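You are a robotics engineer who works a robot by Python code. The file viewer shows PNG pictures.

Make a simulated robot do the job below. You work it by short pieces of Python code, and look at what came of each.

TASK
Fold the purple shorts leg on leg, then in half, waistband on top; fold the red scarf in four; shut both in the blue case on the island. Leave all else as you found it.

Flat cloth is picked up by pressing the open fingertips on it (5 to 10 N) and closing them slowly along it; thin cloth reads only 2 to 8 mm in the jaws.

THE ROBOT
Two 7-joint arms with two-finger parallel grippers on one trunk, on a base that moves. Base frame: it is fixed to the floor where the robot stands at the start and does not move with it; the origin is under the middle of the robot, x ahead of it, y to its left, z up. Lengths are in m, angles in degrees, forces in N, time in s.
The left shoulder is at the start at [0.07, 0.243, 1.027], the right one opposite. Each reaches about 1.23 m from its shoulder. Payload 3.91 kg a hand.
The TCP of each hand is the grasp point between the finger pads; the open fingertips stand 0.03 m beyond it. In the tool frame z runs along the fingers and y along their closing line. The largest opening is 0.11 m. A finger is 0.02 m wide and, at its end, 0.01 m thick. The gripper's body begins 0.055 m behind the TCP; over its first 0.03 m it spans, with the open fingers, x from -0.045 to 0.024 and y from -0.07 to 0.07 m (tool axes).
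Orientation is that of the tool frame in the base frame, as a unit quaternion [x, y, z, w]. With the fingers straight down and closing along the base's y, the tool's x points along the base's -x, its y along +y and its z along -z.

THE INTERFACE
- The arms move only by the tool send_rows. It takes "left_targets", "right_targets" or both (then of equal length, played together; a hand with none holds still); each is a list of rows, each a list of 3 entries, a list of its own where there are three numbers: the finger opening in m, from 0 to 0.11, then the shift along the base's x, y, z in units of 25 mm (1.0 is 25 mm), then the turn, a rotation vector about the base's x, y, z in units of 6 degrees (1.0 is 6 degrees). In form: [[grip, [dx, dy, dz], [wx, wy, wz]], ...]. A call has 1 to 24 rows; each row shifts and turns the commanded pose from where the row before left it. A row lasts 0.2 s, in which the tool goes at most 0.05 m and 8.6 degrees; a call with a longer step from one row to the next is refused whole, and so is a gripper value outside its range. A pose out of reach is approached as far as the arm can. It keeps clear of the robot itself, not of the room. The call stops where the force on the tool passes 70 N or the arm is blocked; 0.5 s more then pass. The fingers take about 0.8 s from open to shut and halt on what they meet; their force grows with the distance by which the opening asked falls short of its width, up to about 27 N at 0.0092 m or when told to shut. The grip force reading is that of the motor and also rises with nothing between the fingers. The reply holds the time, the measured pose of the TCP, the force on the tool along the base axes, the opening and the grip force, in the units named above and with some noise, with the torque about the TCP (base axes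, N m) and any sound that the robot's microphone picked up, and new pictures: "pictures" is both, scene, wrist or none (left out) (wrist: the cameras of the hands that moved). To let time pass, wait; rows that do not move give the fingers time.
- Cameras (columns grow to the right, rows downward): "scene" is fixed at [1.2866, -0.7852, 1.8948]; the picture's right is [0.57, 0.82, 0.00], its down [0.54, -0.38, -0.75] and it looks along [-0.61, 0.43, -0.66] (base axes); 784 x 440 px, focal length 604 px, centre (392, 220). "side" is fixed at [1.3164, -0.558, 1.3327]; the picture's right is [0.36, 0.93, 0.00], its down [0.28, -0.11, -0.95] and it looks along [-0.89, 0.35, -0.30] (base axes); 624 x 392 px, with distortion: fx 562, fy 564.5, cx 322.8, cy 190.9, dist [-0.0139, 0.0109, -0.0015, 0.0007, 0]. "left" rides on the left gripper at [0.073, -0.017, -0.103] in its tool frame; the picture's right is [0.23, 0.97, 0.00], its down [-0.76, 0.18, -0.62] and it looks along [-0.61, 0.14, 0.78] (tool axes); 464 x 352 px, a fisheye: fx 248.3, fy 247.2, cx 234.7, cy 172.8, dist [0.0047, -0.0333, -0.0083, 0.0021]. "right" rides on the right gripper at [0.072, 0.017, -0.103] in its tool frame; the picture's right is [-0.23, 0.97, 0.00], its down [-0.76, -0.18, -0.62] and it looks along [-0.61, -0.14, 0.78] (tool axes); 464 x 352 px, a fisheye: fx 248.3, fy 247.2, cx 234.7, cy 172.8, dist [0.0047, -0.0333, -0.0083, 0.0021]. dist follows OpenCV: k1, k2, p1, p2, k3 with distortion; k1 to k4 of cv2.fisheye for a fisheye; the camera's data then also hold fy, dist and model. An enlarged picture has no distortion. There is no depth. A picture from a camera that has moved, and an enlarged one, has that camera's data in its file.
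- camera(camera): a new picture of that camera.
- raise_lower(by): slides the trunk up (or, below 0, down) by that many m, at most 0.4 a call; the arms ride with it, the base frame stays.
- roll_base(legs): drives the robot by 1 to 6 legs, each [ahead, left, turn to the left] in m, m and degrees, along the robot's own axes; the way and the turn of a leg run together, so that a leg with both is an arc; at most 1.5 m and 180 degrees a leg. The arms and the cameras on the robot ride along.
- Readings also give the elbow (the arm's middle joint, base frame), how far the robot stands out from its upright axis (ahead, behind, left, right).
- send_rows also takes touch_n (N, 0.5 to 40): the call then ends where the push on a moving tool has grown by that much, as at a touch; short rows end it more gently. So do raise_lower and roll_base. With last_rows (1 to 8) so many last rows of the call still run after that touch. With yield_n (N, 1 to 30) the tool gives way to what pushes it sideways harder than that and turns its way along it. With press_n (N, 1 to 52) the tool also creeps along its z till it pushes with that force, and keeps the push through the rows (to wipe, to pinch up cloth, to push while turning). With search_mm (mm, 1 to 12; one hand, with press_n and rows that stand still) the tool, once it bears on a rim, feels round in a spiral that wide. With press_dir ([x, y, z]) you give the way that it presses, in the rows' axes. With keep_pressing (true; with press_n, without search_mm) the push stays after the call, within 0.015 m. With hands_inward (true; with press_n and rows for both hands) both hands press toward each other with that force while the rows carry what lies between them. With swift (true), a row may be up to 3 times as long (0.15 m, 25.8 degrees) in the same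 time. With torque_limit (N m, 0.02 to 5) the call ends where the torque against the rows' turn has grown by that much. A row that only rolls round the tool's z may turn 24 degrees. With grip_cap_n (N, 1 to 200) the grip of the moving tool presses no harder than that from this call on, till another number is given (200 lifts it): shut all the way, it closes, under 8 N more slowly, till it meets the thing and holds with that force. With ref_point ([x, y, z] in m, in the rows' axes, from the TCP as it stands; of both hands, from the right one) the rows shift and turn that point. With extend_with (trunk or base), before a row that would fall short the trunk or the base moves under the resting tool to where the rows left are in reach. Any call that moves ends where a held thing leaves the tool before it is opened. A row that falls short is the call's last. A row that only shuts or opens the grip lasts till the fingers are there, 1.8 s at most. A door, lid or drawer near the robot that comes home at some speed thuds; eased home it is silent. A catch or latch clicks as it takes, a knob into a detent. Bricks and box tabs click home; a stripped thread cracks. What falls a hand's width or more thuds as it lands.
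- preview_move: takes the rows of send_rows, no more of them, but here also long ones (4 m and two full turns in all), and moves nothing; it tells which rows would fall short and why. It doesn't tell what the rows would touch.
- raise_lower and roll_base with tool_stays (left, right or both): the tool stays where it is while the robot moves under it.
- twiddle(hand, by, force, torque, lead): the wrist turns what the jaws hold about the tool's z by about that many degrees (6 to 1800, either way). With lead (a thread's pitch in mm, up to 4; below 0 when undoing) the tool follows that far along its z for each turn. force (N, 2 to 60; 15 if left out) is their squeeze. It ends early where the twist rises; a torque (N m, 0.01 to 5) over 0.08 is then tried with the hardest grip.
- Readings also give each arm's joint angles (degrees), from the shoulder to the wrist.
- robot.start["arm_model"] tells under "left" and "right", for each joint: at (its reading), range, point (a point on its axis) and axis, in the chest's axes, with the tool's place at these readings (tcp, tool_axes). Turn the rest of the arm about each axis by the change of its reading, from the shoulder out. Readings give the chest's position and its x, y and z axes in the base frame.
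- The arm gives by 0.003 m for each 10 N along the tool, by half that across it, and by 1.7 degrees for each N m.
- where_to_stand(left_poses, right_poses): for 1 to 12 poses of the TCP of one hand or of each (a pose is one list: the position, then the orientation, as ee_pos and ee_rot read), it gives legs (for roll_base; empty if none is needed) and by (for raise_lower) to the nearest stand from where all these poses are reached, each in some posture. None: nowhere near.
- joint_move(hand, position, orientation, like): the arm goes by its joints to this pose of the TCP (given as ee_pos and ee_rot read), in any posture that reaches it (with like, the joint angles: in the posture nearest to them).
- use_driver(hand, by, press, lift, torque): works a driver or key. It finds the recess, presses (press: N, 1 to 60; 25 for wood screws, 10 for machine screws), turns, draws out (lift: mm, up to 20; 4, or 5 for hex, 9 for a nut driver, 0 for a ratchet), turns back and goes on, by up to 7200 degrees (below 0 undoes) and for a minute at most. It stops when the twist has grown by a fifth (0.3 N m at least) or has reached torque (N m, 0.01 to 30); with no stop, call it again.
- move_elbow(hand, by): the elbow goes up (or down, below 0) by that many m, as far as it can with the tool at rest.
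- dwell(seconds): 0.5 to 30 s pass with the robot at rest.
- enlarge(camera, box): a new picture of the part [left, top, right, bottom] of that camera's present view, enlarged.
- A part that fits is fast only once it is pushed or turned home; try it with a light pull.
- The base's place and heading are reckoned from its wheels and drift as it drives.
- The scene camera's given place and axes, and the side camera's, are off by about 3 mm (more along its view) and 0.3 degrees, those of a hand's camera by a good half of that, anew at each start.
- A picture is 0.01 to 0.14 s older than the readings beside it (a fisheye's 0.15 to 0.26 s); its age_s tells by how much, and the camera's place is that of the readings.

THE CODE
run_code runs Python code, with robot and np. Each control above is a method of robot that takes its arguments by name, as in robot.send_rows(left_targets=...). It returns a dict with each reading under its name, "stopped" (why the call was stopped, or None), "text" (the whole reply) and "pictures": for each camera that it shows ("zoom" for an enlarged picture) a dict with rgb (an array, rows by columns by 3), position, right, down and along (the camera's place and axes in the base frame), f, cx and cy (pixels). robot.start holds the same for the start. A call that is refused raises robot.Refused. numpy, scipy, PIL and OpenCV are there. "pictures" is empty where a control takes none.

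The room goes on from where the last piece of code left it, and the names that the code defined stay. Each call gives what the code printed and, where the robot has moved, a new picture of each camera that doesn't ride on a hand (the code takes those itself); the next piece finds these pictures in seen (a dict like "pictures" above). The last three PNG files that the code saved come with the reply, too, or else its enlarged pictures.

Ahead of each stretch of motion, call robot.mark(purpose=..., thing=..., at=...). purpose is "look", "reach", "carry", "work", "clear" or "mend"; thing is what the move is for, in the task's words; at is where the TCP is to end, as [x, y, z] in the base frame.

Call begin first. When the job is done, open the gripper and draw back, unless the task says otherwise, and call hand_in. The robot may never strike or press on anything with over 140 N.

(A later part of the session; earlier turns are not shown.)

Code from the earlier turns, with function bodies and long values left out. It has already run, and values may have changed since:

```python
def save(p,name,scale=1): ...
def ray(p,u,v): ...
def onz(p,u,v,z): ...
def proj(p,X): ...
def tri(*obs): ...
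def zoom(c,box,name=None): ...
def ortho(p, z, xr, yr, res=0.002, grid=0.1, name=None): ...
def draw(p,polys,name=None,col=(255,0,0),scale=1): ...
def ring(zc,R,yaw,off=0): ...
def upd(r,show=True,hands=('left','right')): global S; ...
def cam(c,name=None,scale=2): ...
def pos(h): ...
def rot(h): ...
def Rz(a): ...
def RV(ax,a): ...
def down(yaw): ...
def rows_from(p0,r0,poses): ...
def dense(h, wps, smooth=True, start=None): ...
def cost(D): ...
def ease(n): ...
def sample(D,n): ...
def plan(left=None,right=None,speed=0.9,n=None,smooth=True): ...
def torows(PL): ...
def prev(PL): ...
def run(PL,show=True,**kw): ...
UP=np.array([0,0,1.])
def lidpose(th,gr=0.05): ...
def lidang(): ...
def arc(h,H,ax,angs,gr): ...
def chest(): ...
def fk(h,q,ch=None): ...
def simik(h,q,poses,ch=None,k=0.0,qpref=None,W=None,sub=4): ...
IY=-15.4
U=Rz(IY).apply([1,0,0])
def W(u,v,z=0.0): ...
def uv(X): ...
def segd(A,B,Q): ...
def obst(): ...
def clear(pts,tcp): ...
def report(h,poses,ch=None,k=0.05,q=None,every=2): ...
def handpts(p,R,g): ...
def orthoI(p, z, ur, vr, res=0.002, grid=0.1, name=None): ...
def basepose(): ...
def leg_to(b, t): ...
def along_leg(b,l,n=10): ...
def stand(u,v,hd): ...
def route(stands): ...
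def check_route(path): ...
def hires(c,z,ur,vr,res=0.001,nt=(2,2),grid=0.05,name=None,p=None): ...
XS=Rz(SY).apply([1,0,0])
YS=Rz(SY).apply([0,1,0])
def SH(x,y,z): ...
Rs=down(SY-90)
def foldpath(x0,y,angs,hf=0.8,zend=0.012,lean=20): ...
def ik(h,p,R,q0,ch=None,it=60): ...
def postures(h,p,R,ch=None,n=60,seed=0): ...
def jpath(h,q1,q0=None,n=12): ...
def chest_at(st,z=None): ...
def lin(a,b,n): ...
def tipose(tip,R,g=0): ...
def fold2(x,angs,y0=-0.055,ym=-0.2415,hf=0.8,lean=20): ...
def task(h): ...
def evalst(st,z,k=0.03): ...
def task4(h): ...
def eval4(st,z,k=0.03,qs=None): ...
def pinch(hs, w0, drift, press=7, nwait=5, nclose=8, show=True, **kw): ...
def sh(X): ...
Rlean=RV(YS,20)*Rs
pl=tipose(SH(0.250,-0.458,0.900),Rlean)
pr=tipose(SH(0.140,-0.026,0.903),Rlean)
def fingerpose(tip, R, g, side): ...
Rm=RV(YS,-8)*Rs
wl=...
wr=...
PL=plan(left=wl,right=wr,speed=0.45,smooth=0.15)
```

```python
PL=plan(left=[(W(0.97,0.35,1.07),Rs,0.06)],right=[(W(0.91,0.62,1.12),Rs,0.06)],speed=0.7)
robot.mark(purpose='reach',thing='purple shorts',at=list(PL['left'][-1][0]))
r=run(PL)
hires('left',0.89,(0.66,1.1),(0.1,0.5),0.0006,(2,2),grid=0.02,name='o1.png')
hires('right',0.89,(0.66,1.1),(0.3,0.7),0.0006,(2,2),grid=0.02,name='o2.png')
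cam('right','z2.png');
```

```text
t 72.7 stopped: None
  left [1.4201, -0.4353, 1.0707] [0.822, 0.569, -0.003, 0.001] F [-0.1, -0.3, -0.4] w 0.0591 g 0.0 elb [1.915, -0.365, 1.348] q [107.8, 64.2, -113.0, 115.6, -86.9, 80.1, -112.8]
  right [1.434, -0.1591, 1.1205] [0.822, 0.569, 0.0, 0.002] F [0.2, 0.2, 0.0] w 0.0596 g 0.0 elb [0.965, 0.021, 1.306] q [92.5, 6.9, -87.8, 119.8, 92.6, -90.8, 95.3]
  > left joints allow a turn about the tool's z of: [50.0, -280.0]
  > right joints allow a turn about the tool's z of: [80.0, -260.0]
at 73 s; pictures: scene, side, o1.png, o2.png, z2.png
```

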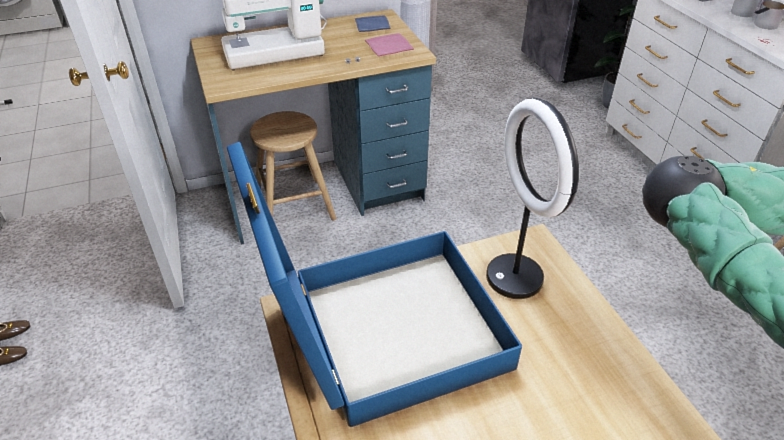

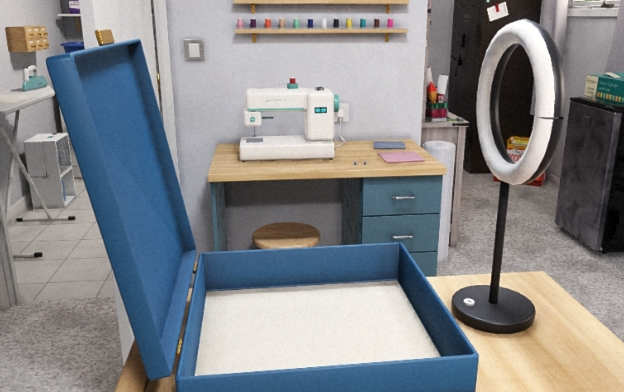

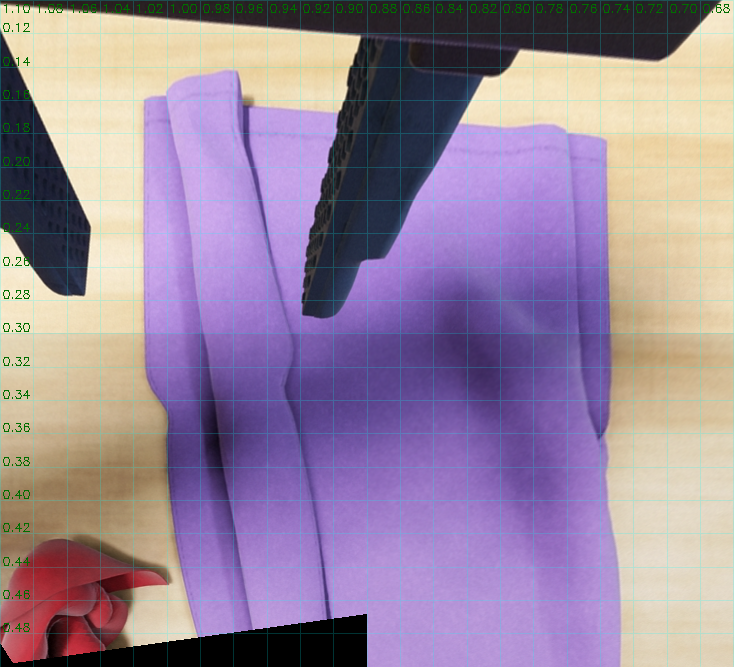

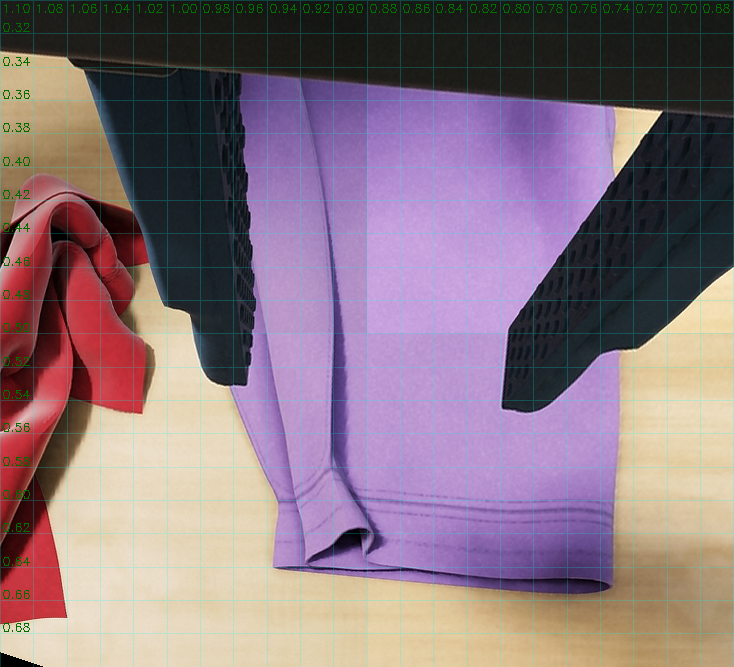

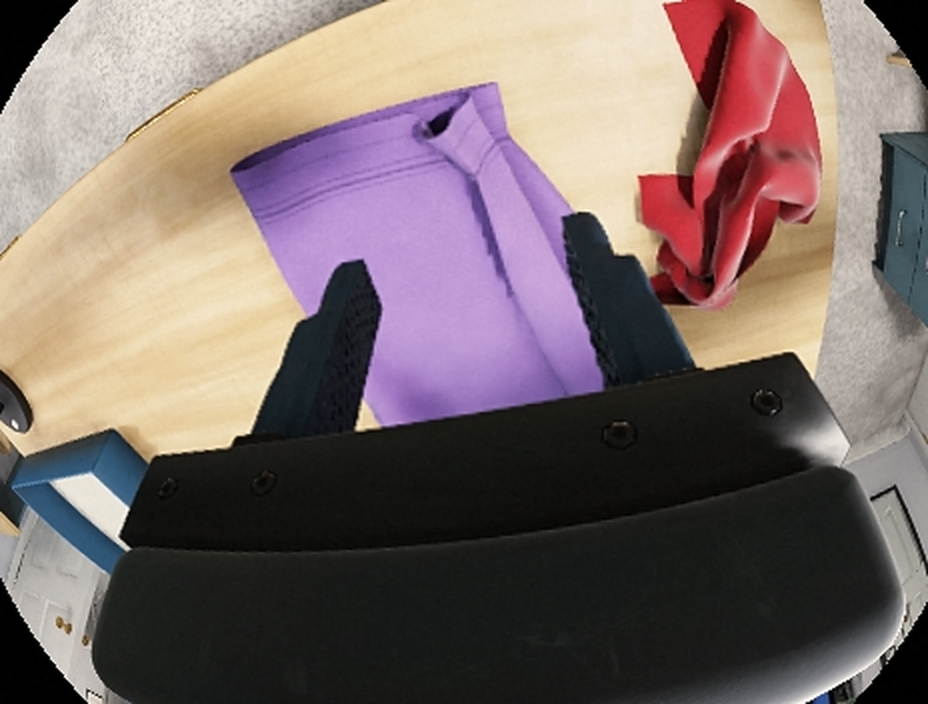

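```python
nL=Rz(IY+15).apply([1,0,0]);nR=Rz(IY+9).apply([1,0,0])
tL=np.cross(UP,nL);tR=np.cross(UP,nR)
RL=RV(tL,-5)*down(IY+15-90);RR=RV(tR,-5)*down(IY+9-90)
eL=W(0.941,0.24);eR=W(0.904,0.46)
pl=fingerpose(eL-0.004*nL+0.925*UP,RL,0.033,-1);pr=fingerpose(eR-0.004*nR+0.925*UP,RR,0.033,-1)
print((RL.apply([0,1,0])).round(3))
PL=plan(left=[pl],right=[pr],speed=0.7);prev(PL)
robot.mark(purpose='mend',thing='purple shorts',at=list(pl[0]))
r=run(PL)
hires('left',0.897,(0.88,1.04),(0.14,0.30),0.0003,(1,1),grid=0.02,name='o1.png')
hires('right',0.897,(0.84,1.00),(0.36,0.52),0.0003,(1,1),grid=0.02,name='o2.png');
```

```text
[ 0.996 -0.007  0.087]
n 9 every row is in reach
t 75.0 stopped: None
  left [1.3728, -0.5328, 0.9563] [0.711, 0.702, 0.034, 0.029] F [0.0, 0.4, -0.3] w 0.0331 g 0.0 elb [1.817, -0.399, 1.32] q [99.3, 53.7, -116.5, 96.9, -87.8, 75.4, -100.8]
  right [1.3951, -0.3131, 0.9555] [0.747, 0.663, 0.028, 0.032] F [0.2, 0.0, 0.3] w 0.0347 g 0.0 elb [0.99, 0.007, 1.202] q [82.1, 3.9, -95.6, 97.7, 82.9, -80.4, 62.9]
  > left joints allow a turn about the tool's z of: [70.0, -270.0]
  > right joints allow a turn about the tool's z of: [110.0, -230.0]
at 75 s; pictures: scene, side, o1.png, o2.png
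```

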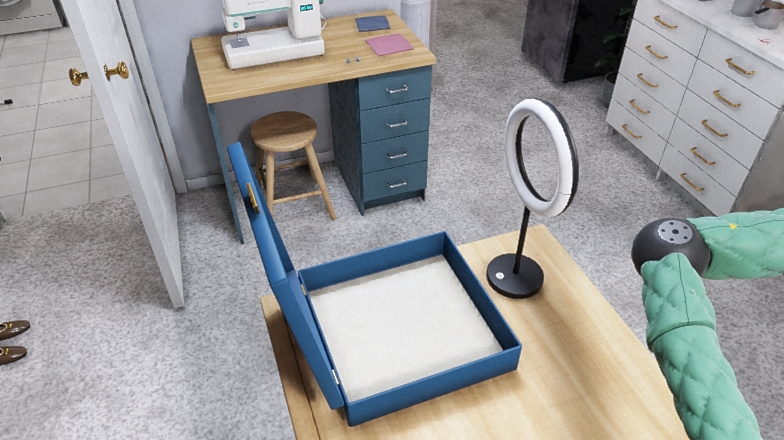

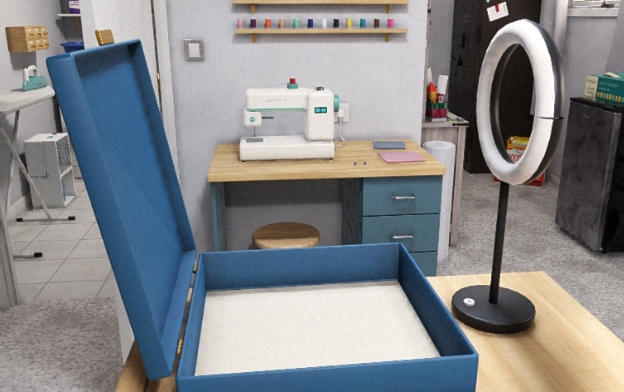

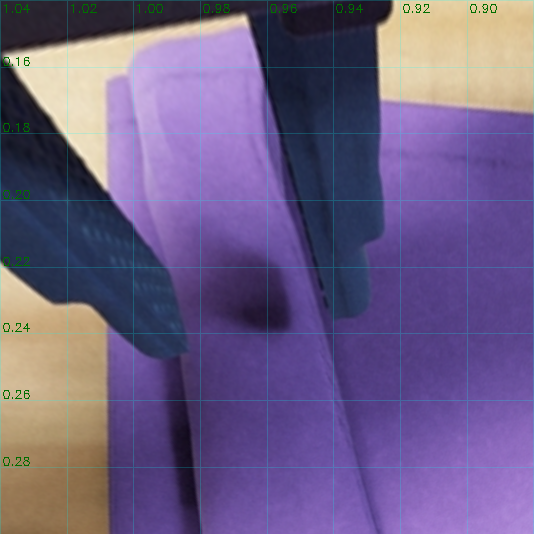

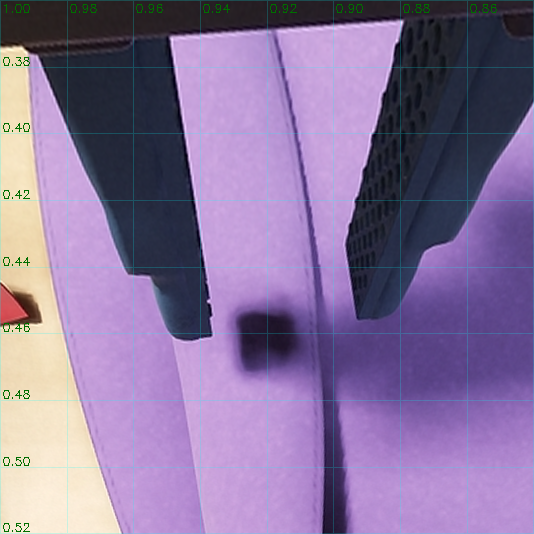

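```python
pl=fingerpose(eL-0.004*nL+0.897*UP,RL,0.033,-1);pr=fingerpose(eR-0.004*nR+0.897*UP,RR,0.033,-1)
robot.mark(purpose='mend',thing='purple shorts',at=list(pl[0]))
r=run(plan(left=[pl],right=[pr],speed=0.3),show=False)
r=pinch(('left','right'),0.033,{'left':-0.013*nL,'right':-0.013*nR},press=4,nwait=4,nclose=6)
print(uv(pos('left')),uv(pos('right')))
zoom('left',[150,60,330,220],'z1.png');zoom('right',[140,60,320,220],'z2.png');
```

```text
t 78.6 stopped: None
  left [1.3604, -0.5342, 0.9175] [0.708, 0.705, 0.029, 0.033] F [1.8, 0.7, 4.9] w 0.007 g 5.9 elb [1.796, -0.405, 1.303] q [95.8, 51.6, -116.5, 94.6, -89.8, 72.5, -99.6]
  right [1.3841, -0.3115, 0.9188] [0.744, 0.667, 0.032, 0.033] F [1.7, 0.3, 4.1] w 0.0024 g 27.6 elb [0.986, 0.015, 1.181] q [79.7, 4.7, -97.2, 96.5, 81.0, -78.6, 60.7]
  > left joints allow a turn about the tool's z of: [70.0, -270.0]
  > right joints allow a turn about the tool's z of: [130.0, -230.0]
[0.9387 0.2387 0.9175] [0.9024 0.4597 0.9188]
at 79 s; pictures: scene, side, z1.png, z2.png
```

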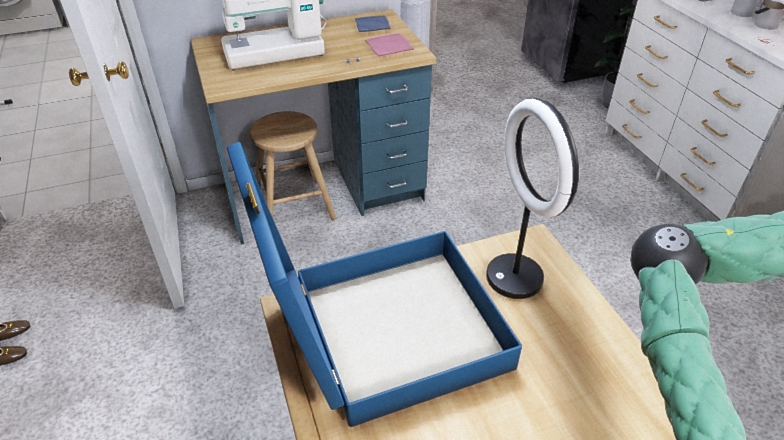

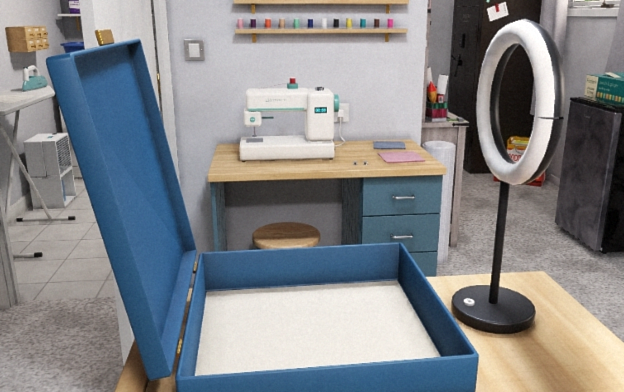

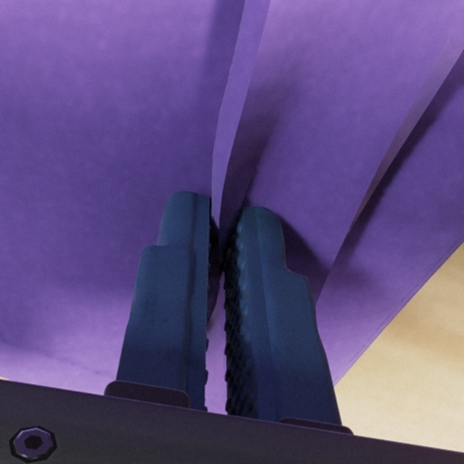

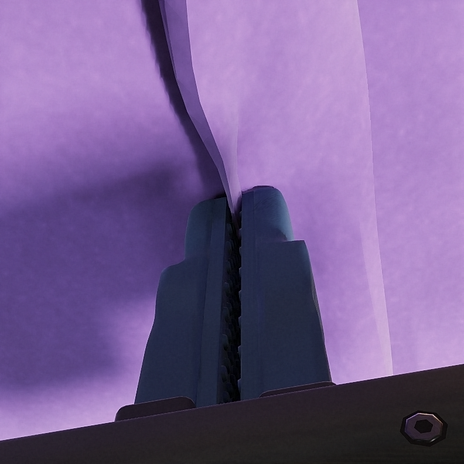

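```python
def tip(h): return pos(h)+rot(h).apply([0,0,0.03])
def flip(h,n,t,yaw,ds,zs,ls):
    b=tip(h).copy();b[2]=0
    return [tipose(b+d*n+z*UP,RV(t,l)*down(yaw),0.0) for d,z,l in zip(ds,zs,ls)]
wl=flip('left',nL,tL,IY+15-90,[0.003,0.025,0.055,0.068,0.066],[0.908,0.94,0.94,0.92,0.899],[-3,5,18,28,35])
wr=flip('right',nR,tR,IY+9-90,[0.003,0.025,0.058,0.072,0.072],[0.908,0.94,0.94,0.92,0.899],[-3,4,14,22,28])
PL=plan(left=wl,right=wr,speed=0.55,smooth=0.2)
for h in PL: PL[h].insert(0,(pos(h),rot(h),0.0))
prev(PL)
robot.mark(purpose='mend',thing='purple shorts',at=list(wl[-1][0]))
r=run(PL)
cam('left','z1.png');cam('right','z2.png');
```

```text
n 12 every row is in reach
t 81.3 stopped: None
  left [1.447, -0.5359, 0.922] [0.678, 0.672, -0.211, -0.213] F [0.5, -2.6, 0.5] w 0.0024 g 27.2 elb [1.985, -0.333, 1.262] q [86.8, 73.2, -107.7, 104.3, -78.7, 38.0, -121.0]
  right [1.4725, -0.3215, 0.9242] [0.723, 0.647, -0.161, -0.18] F [0.3, -0.1, 0.2] w 0.0024 g 27.0 elb [1.146, -0.083, 1.251] q [87.7, -15.5, -108.0, 86.9, 79.3, -98.8, 72.1]
  > left joints allow a turn about the tool's z of: [50.0, -300.0]
  > right joints allow a turn about the tool's z of: [100.0, -240.0]
at 81 s; pictures: scene, side, z1.png, z2.png
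```

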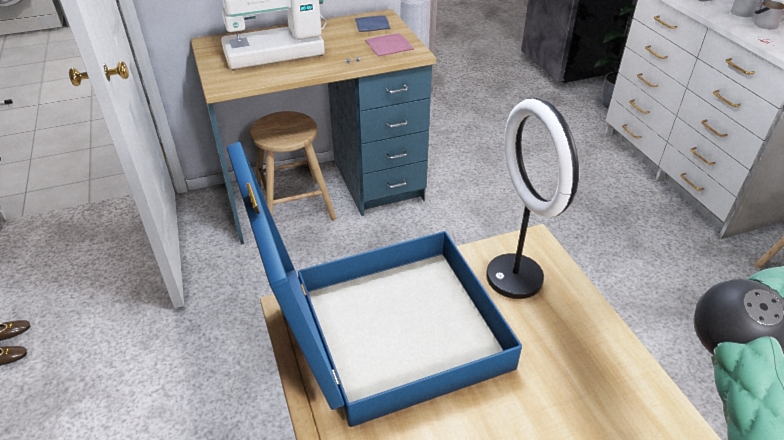

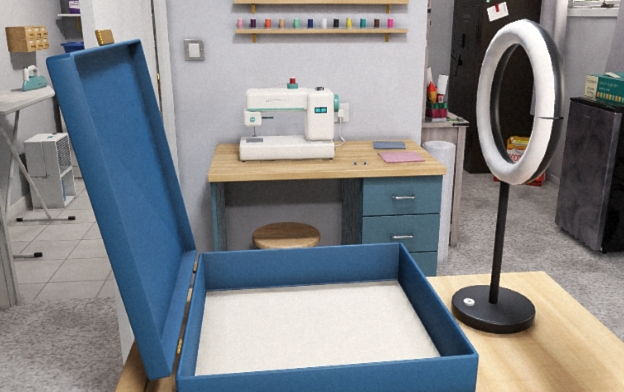

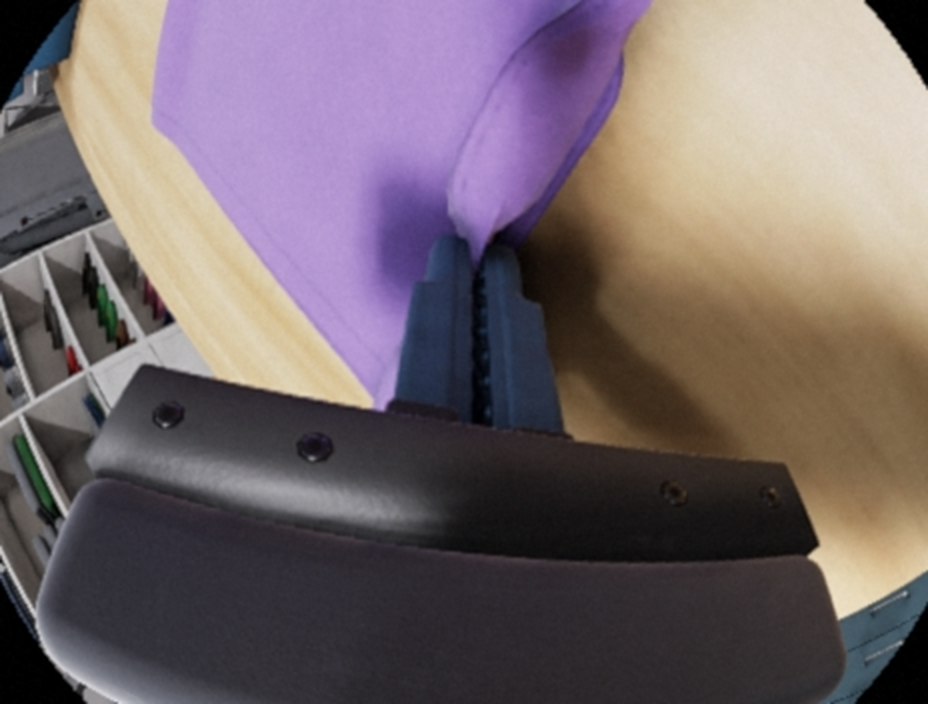

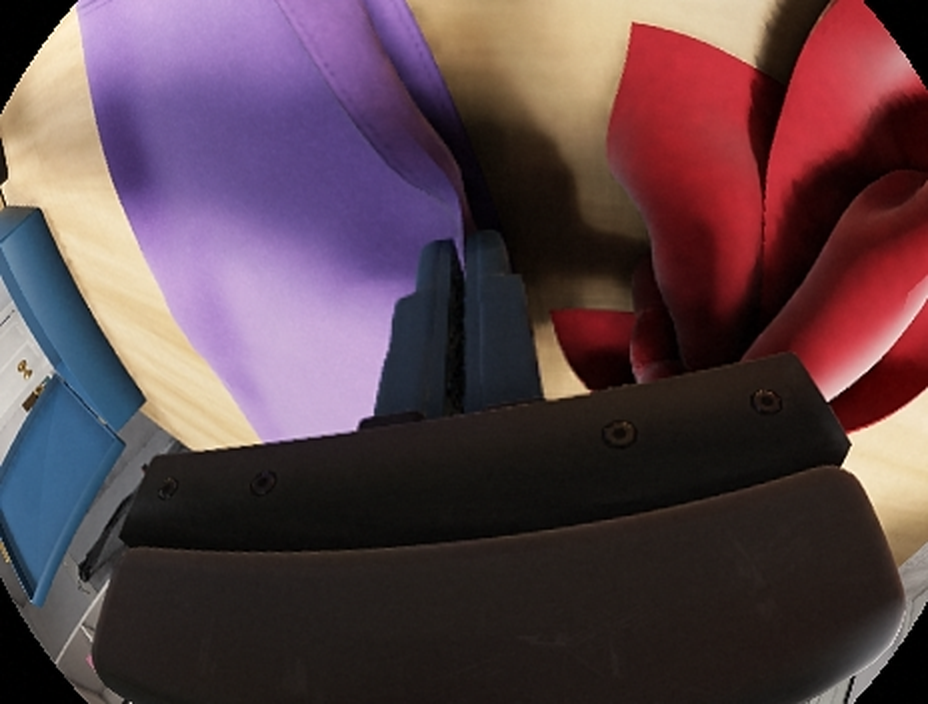

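```python
zoom('left',[180,0,360,170],'z1.png');zoom('right',[100,0,290,170],'z2.png');zoom('right',[60,0,200,60],'z3.png');
```

```text
at 81 s; pictures: z1.png, z2.png, z3.png
```

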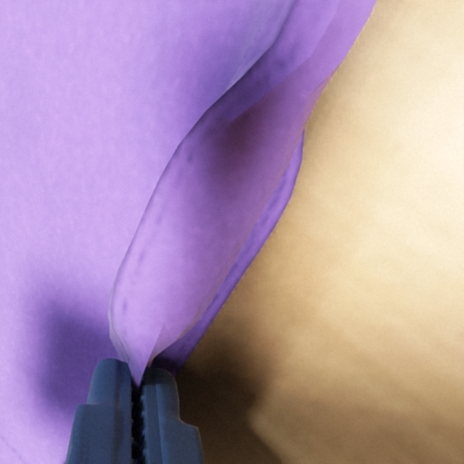

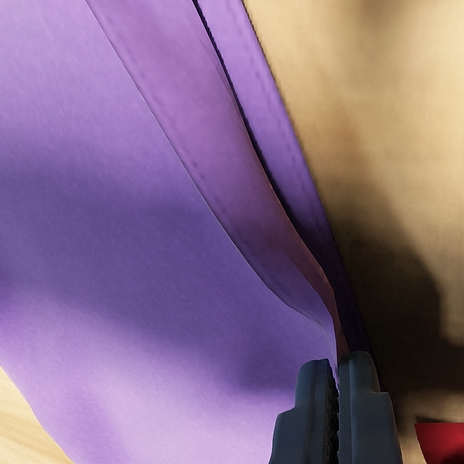

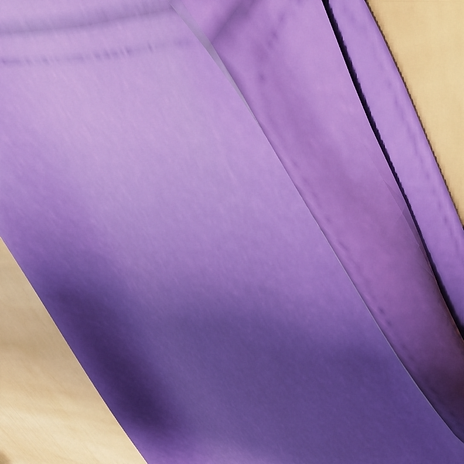

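```python
pl=(pos('left')+0.028*U+0.002*UP,rot('left'),0.0);pr=(pos('right')+0.028*nR+0.003*UP,rot('right'),0.0)
robot.mark(purpose='mend',thing='purple shorts',at=list(pl[0]))
r=run(plan(left=[pl],right=[pr],n=4))
cam('left','z1.png');cam('right','z2.png');
```

```text
t 82.7 stopped: None
  left [1.4732, -0.5429, 0.9235] [0.677, 0.672, -0.211, -0.213] F [0.4, -2.8, 0.4] w 0.0024 g 26.5 elb [2.004, -0.321, 1.257] q [86.7, 75.7, -106.7, 104.3, -76.6, 39.6, -124.2]
  right [1.4994, -0.3244, 0.9273] [0.722, 0.647, -0.161, -0.184] F [-0.5, 0.1, -0.1] w 0.0024 g 27.0 elb [1.169, -0.09, 1.246] q [87.7, -18.1, -107.2, 85.1, 80.2, -100.2, 72.4]
  > left joints allow a turn about the tool's z of: [40.0, -310.0]
  > right joints allow a turn about the tool's z of: [100.0, -240.0]
at 83 s; pictures: scene, side, z1.png, z2.png
```

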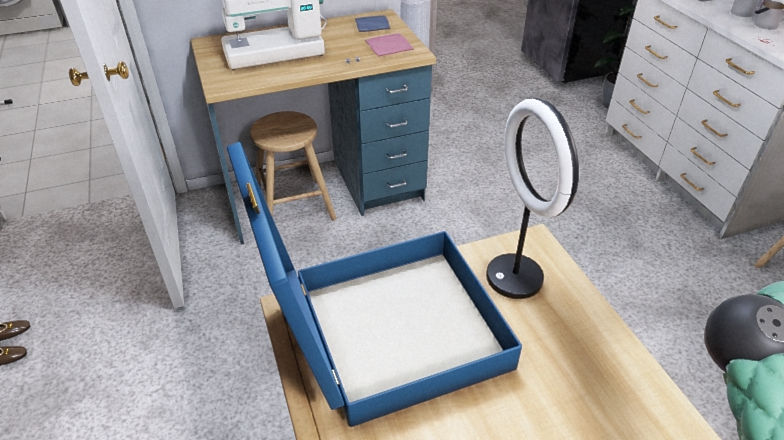

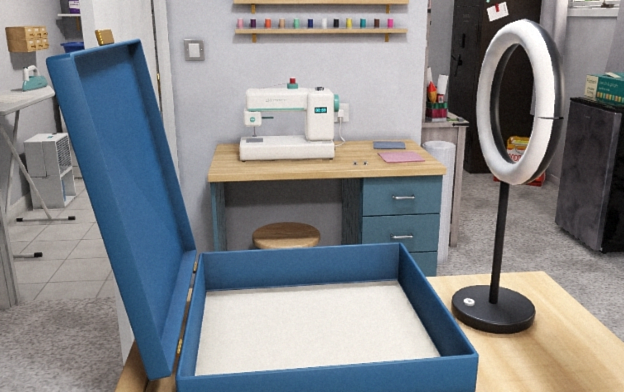

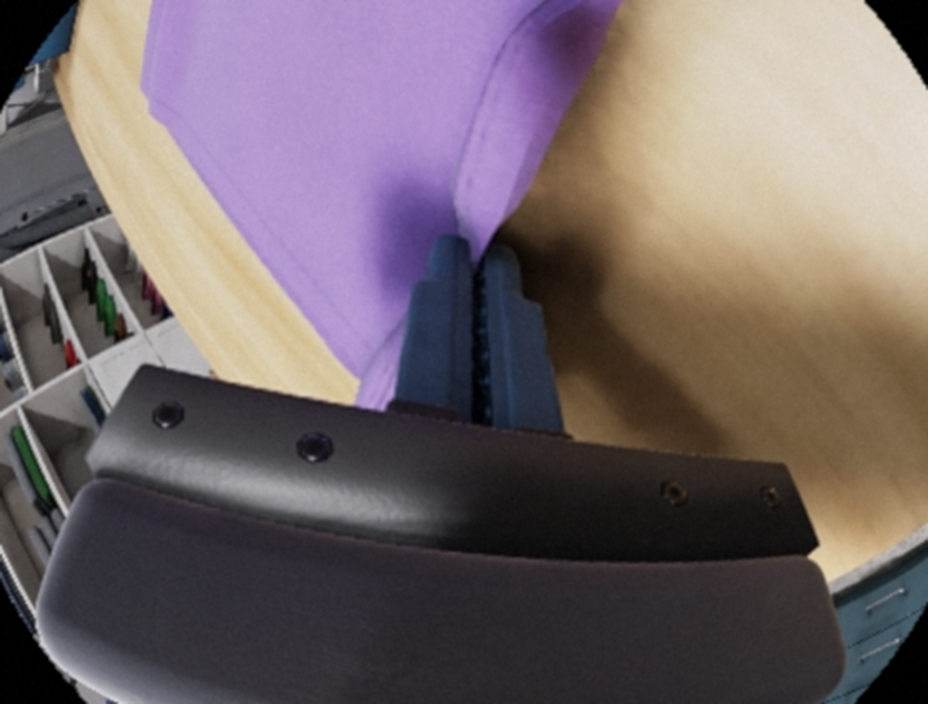

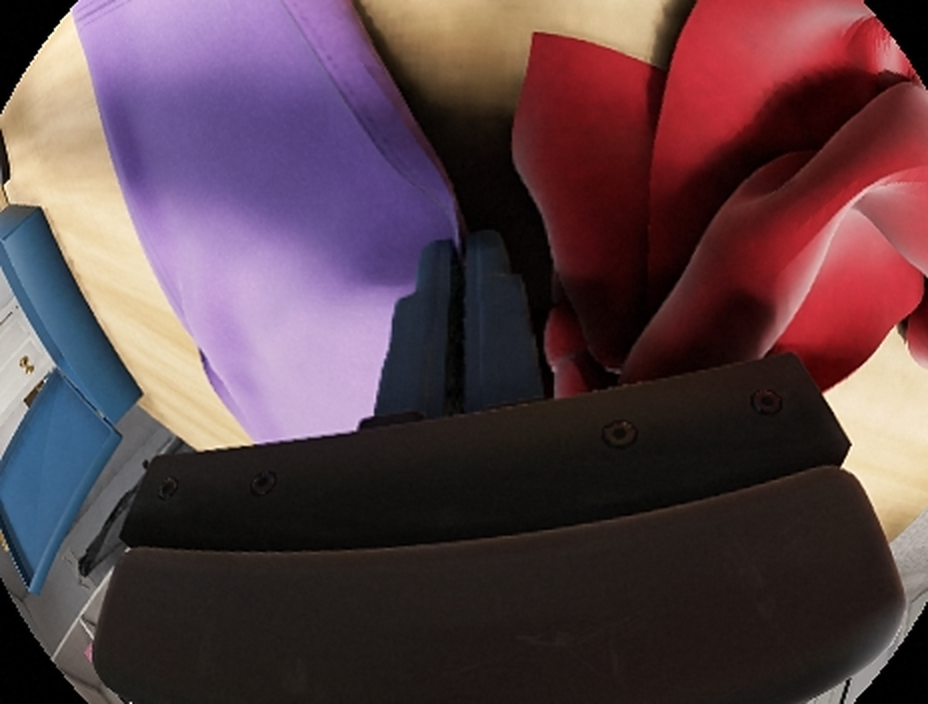

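```python
hires('left',0.887,(0.66,1.1),(0.08,0.42),0.0006,(2,2),grid=0.02,name='o1.png')
hires('right',0.89,(0.66,1.1),(0.28,0.66),0.0006,(2,2),grid=0.02,name='o2.png');print(sh(tip('left')),sh(tip('right')))
```

```text
[ 0.3262 -0.3742  0.8989] [ 0.2757 -0.158   0.9009]
at 83 s; pictures: o1.png, o2.png
```

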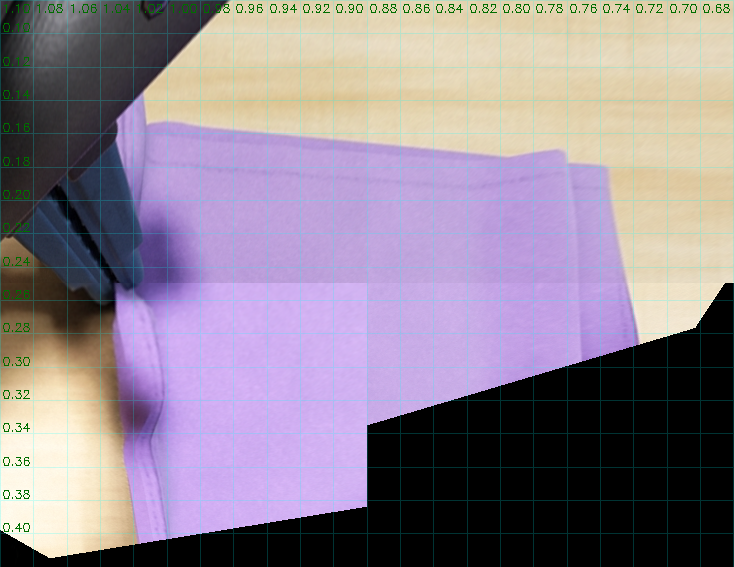

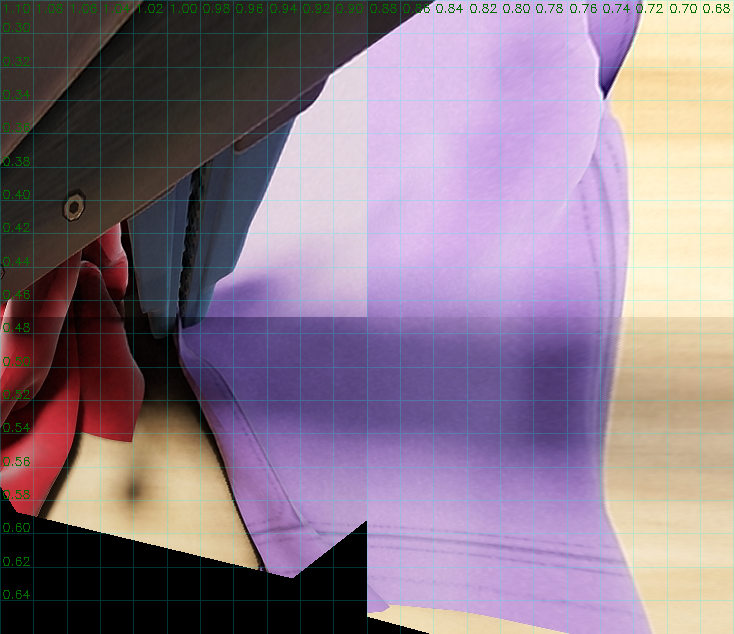

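```python
def relay(h,x1,t,yaw,lean0,lean1):
    s=sh(tip(h));out=[]
    for a,rad,hf,l in [(170,s[0]-0.005,0.9,lean0),(150,x1+0.012,0.88,lean0-4),(125,x1,0.88,20),(100,x1,0.89,15),(88,x1,0.90,15),(100,x1,0.86,15),(125,x1,0.80,20),(150,x1,0.76,lean1-4),(168,x1,0.76,lean1),(180,x1,0.76,lean1)]:
        th=np.radians(a)
        out.append(tipose(SH(-rad*np.cos(th),s[1],0.885+hf*rad*np.sin(th)+0.015*(a-88)/92),RV(t,l)*down(yaw),0.0))
    return out
wl=relay('left',0.285,tL,IY+15-90,35,35);wr=relay('right',0.236,tR,IY+9-90,28,28)
PL=plan(left=wl[:5],right=wr[:5],speed=0.8,smooth=0.4)
prev(PL);report('right',PL['right'],k=0,every=3)
robot.mark(purpose='mend',thing='purple shorts',at=list(wl[4][0]))
r=run(PL)
cam('left','z1.png');cam('right','z2.png');
```

```text
n 13 every row is in reach
0 [  88.  -17. -106.   86.   81. -100.   72.] elb [0.64 0.61 1.25] err 0.0 0.0 {'ring': np.float64(0.316), 'lid': np.float64(0.562)}
3 [  93.  -10. -101.   94.   84. -101.   71.] elb [0.57 0.61 1.29] err 0.0 0.0 {'ring': np.float64(0.257), 'lid': np.float64(0.549)}
6 [  95.    0.  -97.  102.   86. -101.   69.] elb [0.48 0.64 1.33] err 0.0 0.0 {'ring': np.float64(0.186), 'lid': np.float64(0.554)}
9 [  97.   11.  -94.  108.   88. -100.   64.] elb [0.38 0.68 1.34] err 0.0 0.0 {'ring': np.float64(0.133), 'lid': np.float64(0.56)}
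12 [ 97.  19. -93. 111.  88. -99.  60.] elb [0.32 0.72 1.34] err 0.0 0.0 {'ring': np.float64(0.128), 'lid': np.float64(0.532)}
t 85.9 stopped: None
  left [1.15, -0.4245, 1.1705] [0.701, 0.7, -0.092, -0.095] F [-0.1, -0.8, -0.6] w 0.0024 g 26.4 elb [1.708, -0.403, 1.383] q [105.2, 41.7, -101.7, 98.1, -80.3, 71.6, -86.8]
  right [1.2275, -0.2236, 1.1259] [0.738, 0.662, -0.091, -0.096] F [0.0, -0.2, -0.2] w 0.0024 g 26.5 elb [0.9, 0.101, 1.371] q [100.6, 17.6, -96.6, 111.7, 89.9, -96.3, 61.2]
  > left joints allow a turn about the tool's z of: [80.0, -270.0]
  > right joints allow a turn about the tool's z of: [110.0, -230.0]
at 87 s; pictures: scene, side, z1.png, z2.png
```

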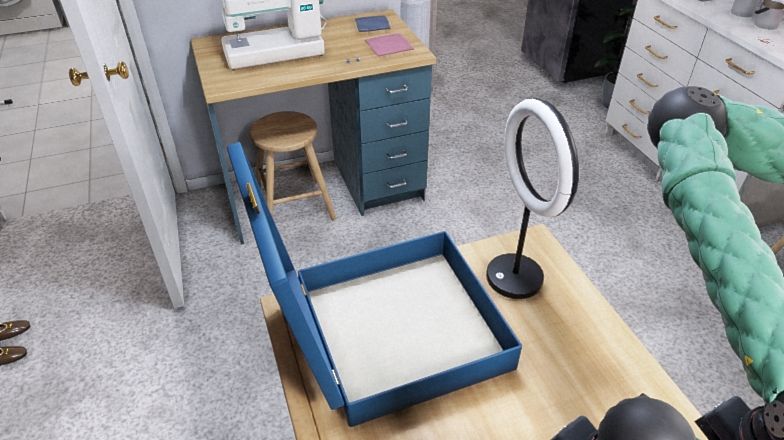

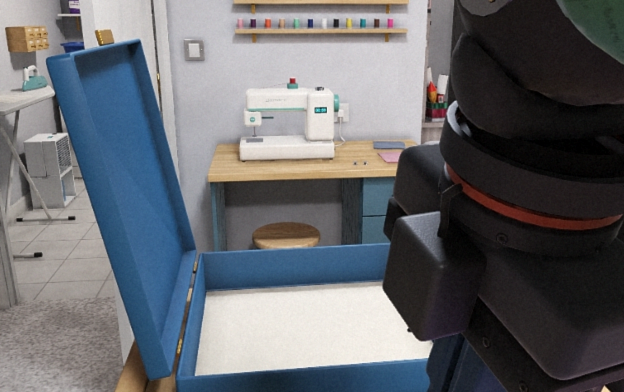

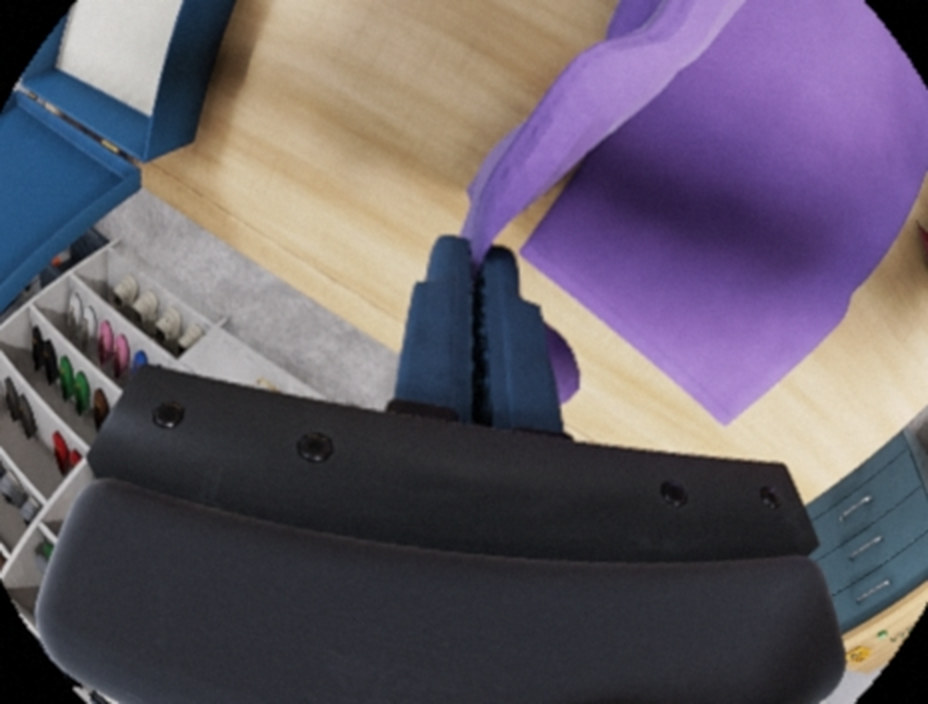

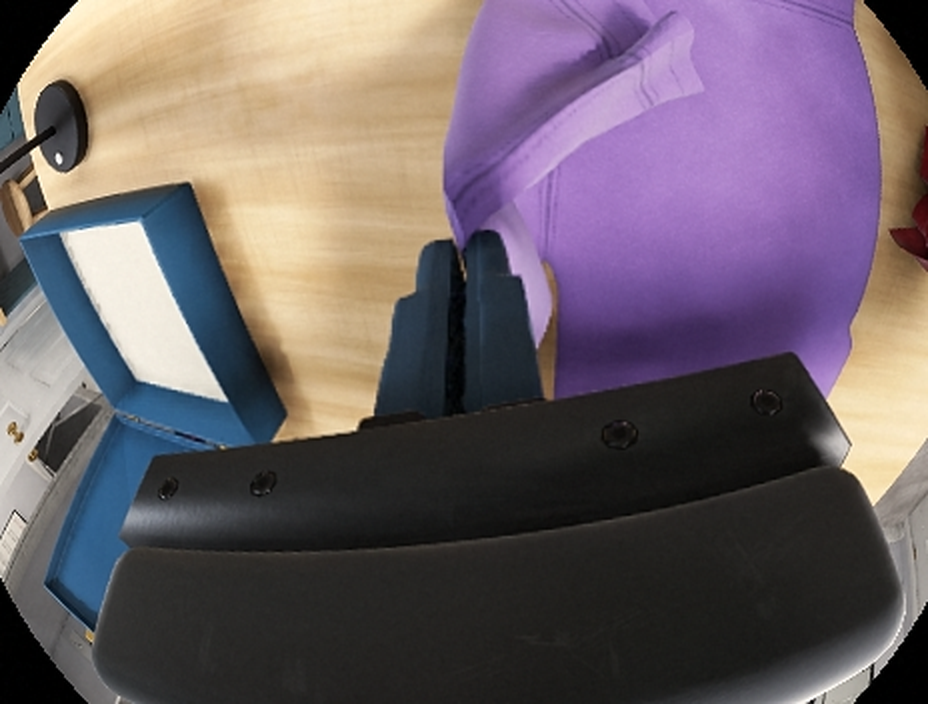

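```python
PL=plan(left=wl[5:],right=wr[5:],speed=0.7,smooth=0.4)
robot.mark(purpose='work',thing='purple shorts',at=list(wl[-1][0]))
r=run(PL)
cam('left','z1.png');cam('right','z2.png');
```

```text
t 90.3 stopped: None
  left [1.4352, -0.5282, 0.9245] [0.677, 0.672, -0.213, -0.212] F [0.6, -2.5, 0.5] w 0.0024 g 26.8 elb [1.981, -0.336, 1.256] q [87.0, 72.8, -107.1, 105.4, -80.5, 38.3, -118.3]
  right [1.4628, -0.3097, 0.9267] [0.725, 0.646, -0.158, -0.179] F [0.4, 0.5, 0.5] w 0.0024 g 27.1 elb [1.137, -0.081, 1.271] q [90.8, -14.6, -109.6, 89.6, 82.4, -96.4, 73.6]
  > left joints allow a turn about the tool's z of: [50.0, -300.0]
  > right joints allow a turn about the tool's z of: [100.0, -240.0]
at 90 s; pictures: scene, side, z1.png, z2.png
```

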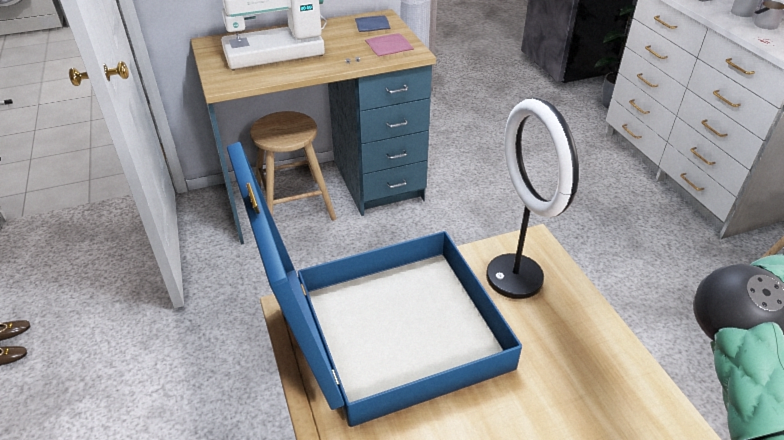

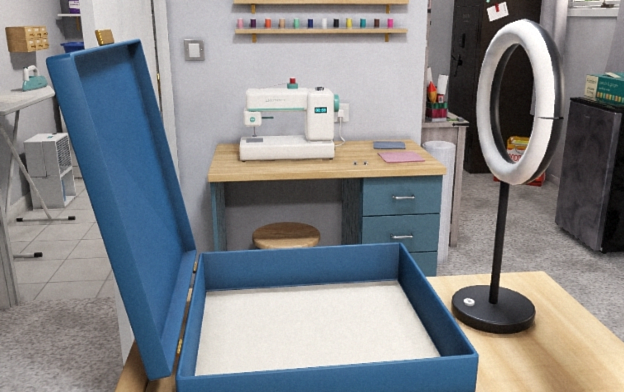

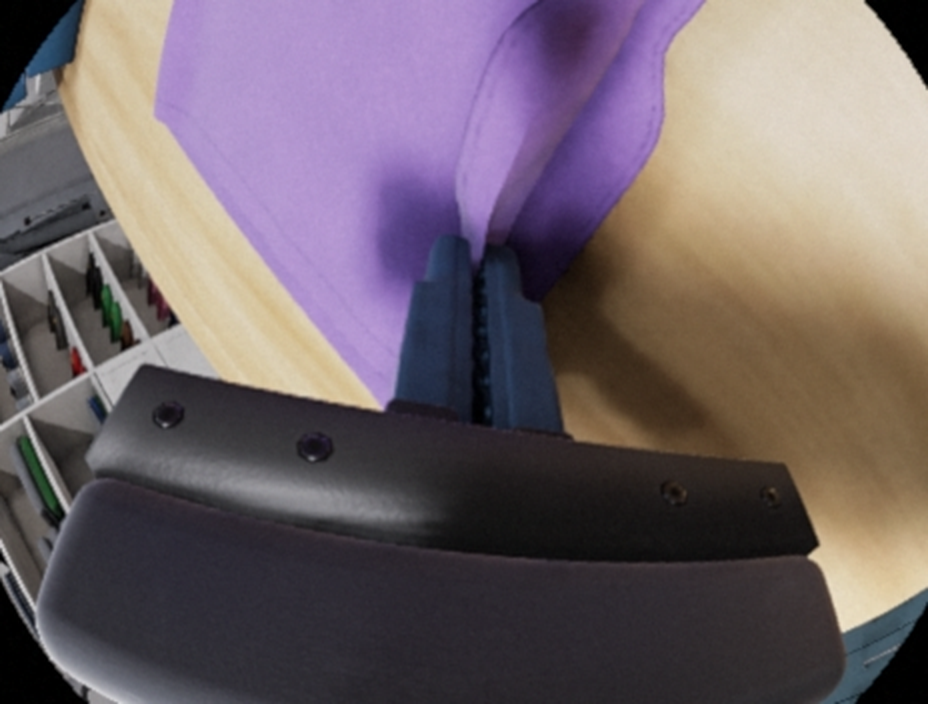

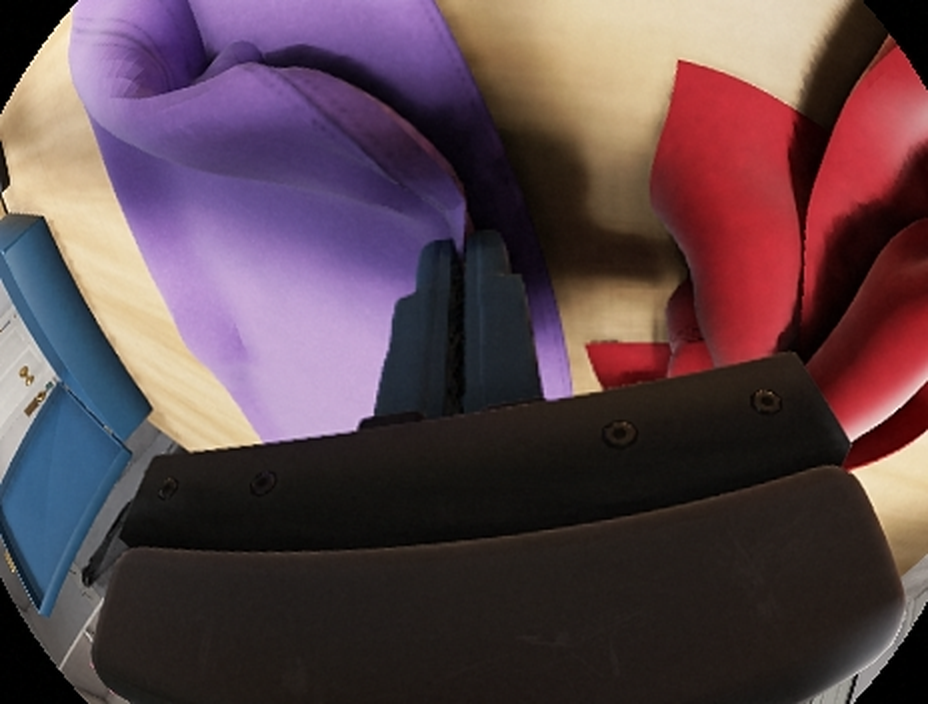

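```python
tl=tip('left');tr=tip('right')
wl=[tipose(tl+0.002*UP,RV(tL,28)*down(IY+15-90),0.02),tipose(tl+0.014*nL+0.012*UP,RV(tL,15)*down(IY+8-90),0.045),tipose(tl+0.012*nL+0.045*UP,down(IY-90),0.055)]
wr=[tipose(tr+0.002*UP,RV(tR,24)*down(IY+9-90),0.02),tipose(tr+0.012*nR+0.02*UP,RV(tR,18)*down(IY+9-90),0.04),tipose(tr+0.01*nR+0.07*UP,RV(tR,8)*down(IY-90),0.05),(W(0.89,0.61,1.09),down(IY-90),0.06)]
PL={'left':sample(dense('left',wl,0.2),11),'right':sample(dense('right',wr,0.3),11)}
PL['left'].insert(0,(pos('left'),rot('left'),0.016));PL['right'].insert(0,(pos('right'),rot('right'),0.016))
for h in PL: PL[h]=[(p,R,max(g_,0.016)) for p,R,g_ in PL[h]]
robot.mark(purpose='clear',thing='purple shorts',at=list(wr[-1][0]))
r=run(PL)
cam('left','z1.png');cam('right','z2.png');
ZW1=zoom('right',[110,10,300,180],'z3.png')
```

```text
t 93.7 stopped: None
  left [1.4294, -0.5281, 0.9745] [0.795, 0.606, 0.0, -0.001] F [-0.2, 0.0, -0.2] w 0.0554 g 0.0 elb [1.895, -0.3771, 1.304] q [98.3, 62.6, -112.0, 102.8, -90.0, 74.6, -117.6]
  right [1.4125, -0.1634, 1.0902] [0.797, 0.605, -0.001, 0.001] F [0.2, 0.5, 0.2] w 0.0604 g 0.2 elb [0.951, 0.035, 1.307] q [93.2, 8.9, -91.6, 119.9, 91.4, -87.4, 88.2]
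  > left joints allow a turn about the tool's z of: [50.0, -290.0]
  > right joints allow a turn about the tool's z of: [80.0, -250.0]
at 94 s; pictures: scene, side, z1.png, z2.png, z3.png
```

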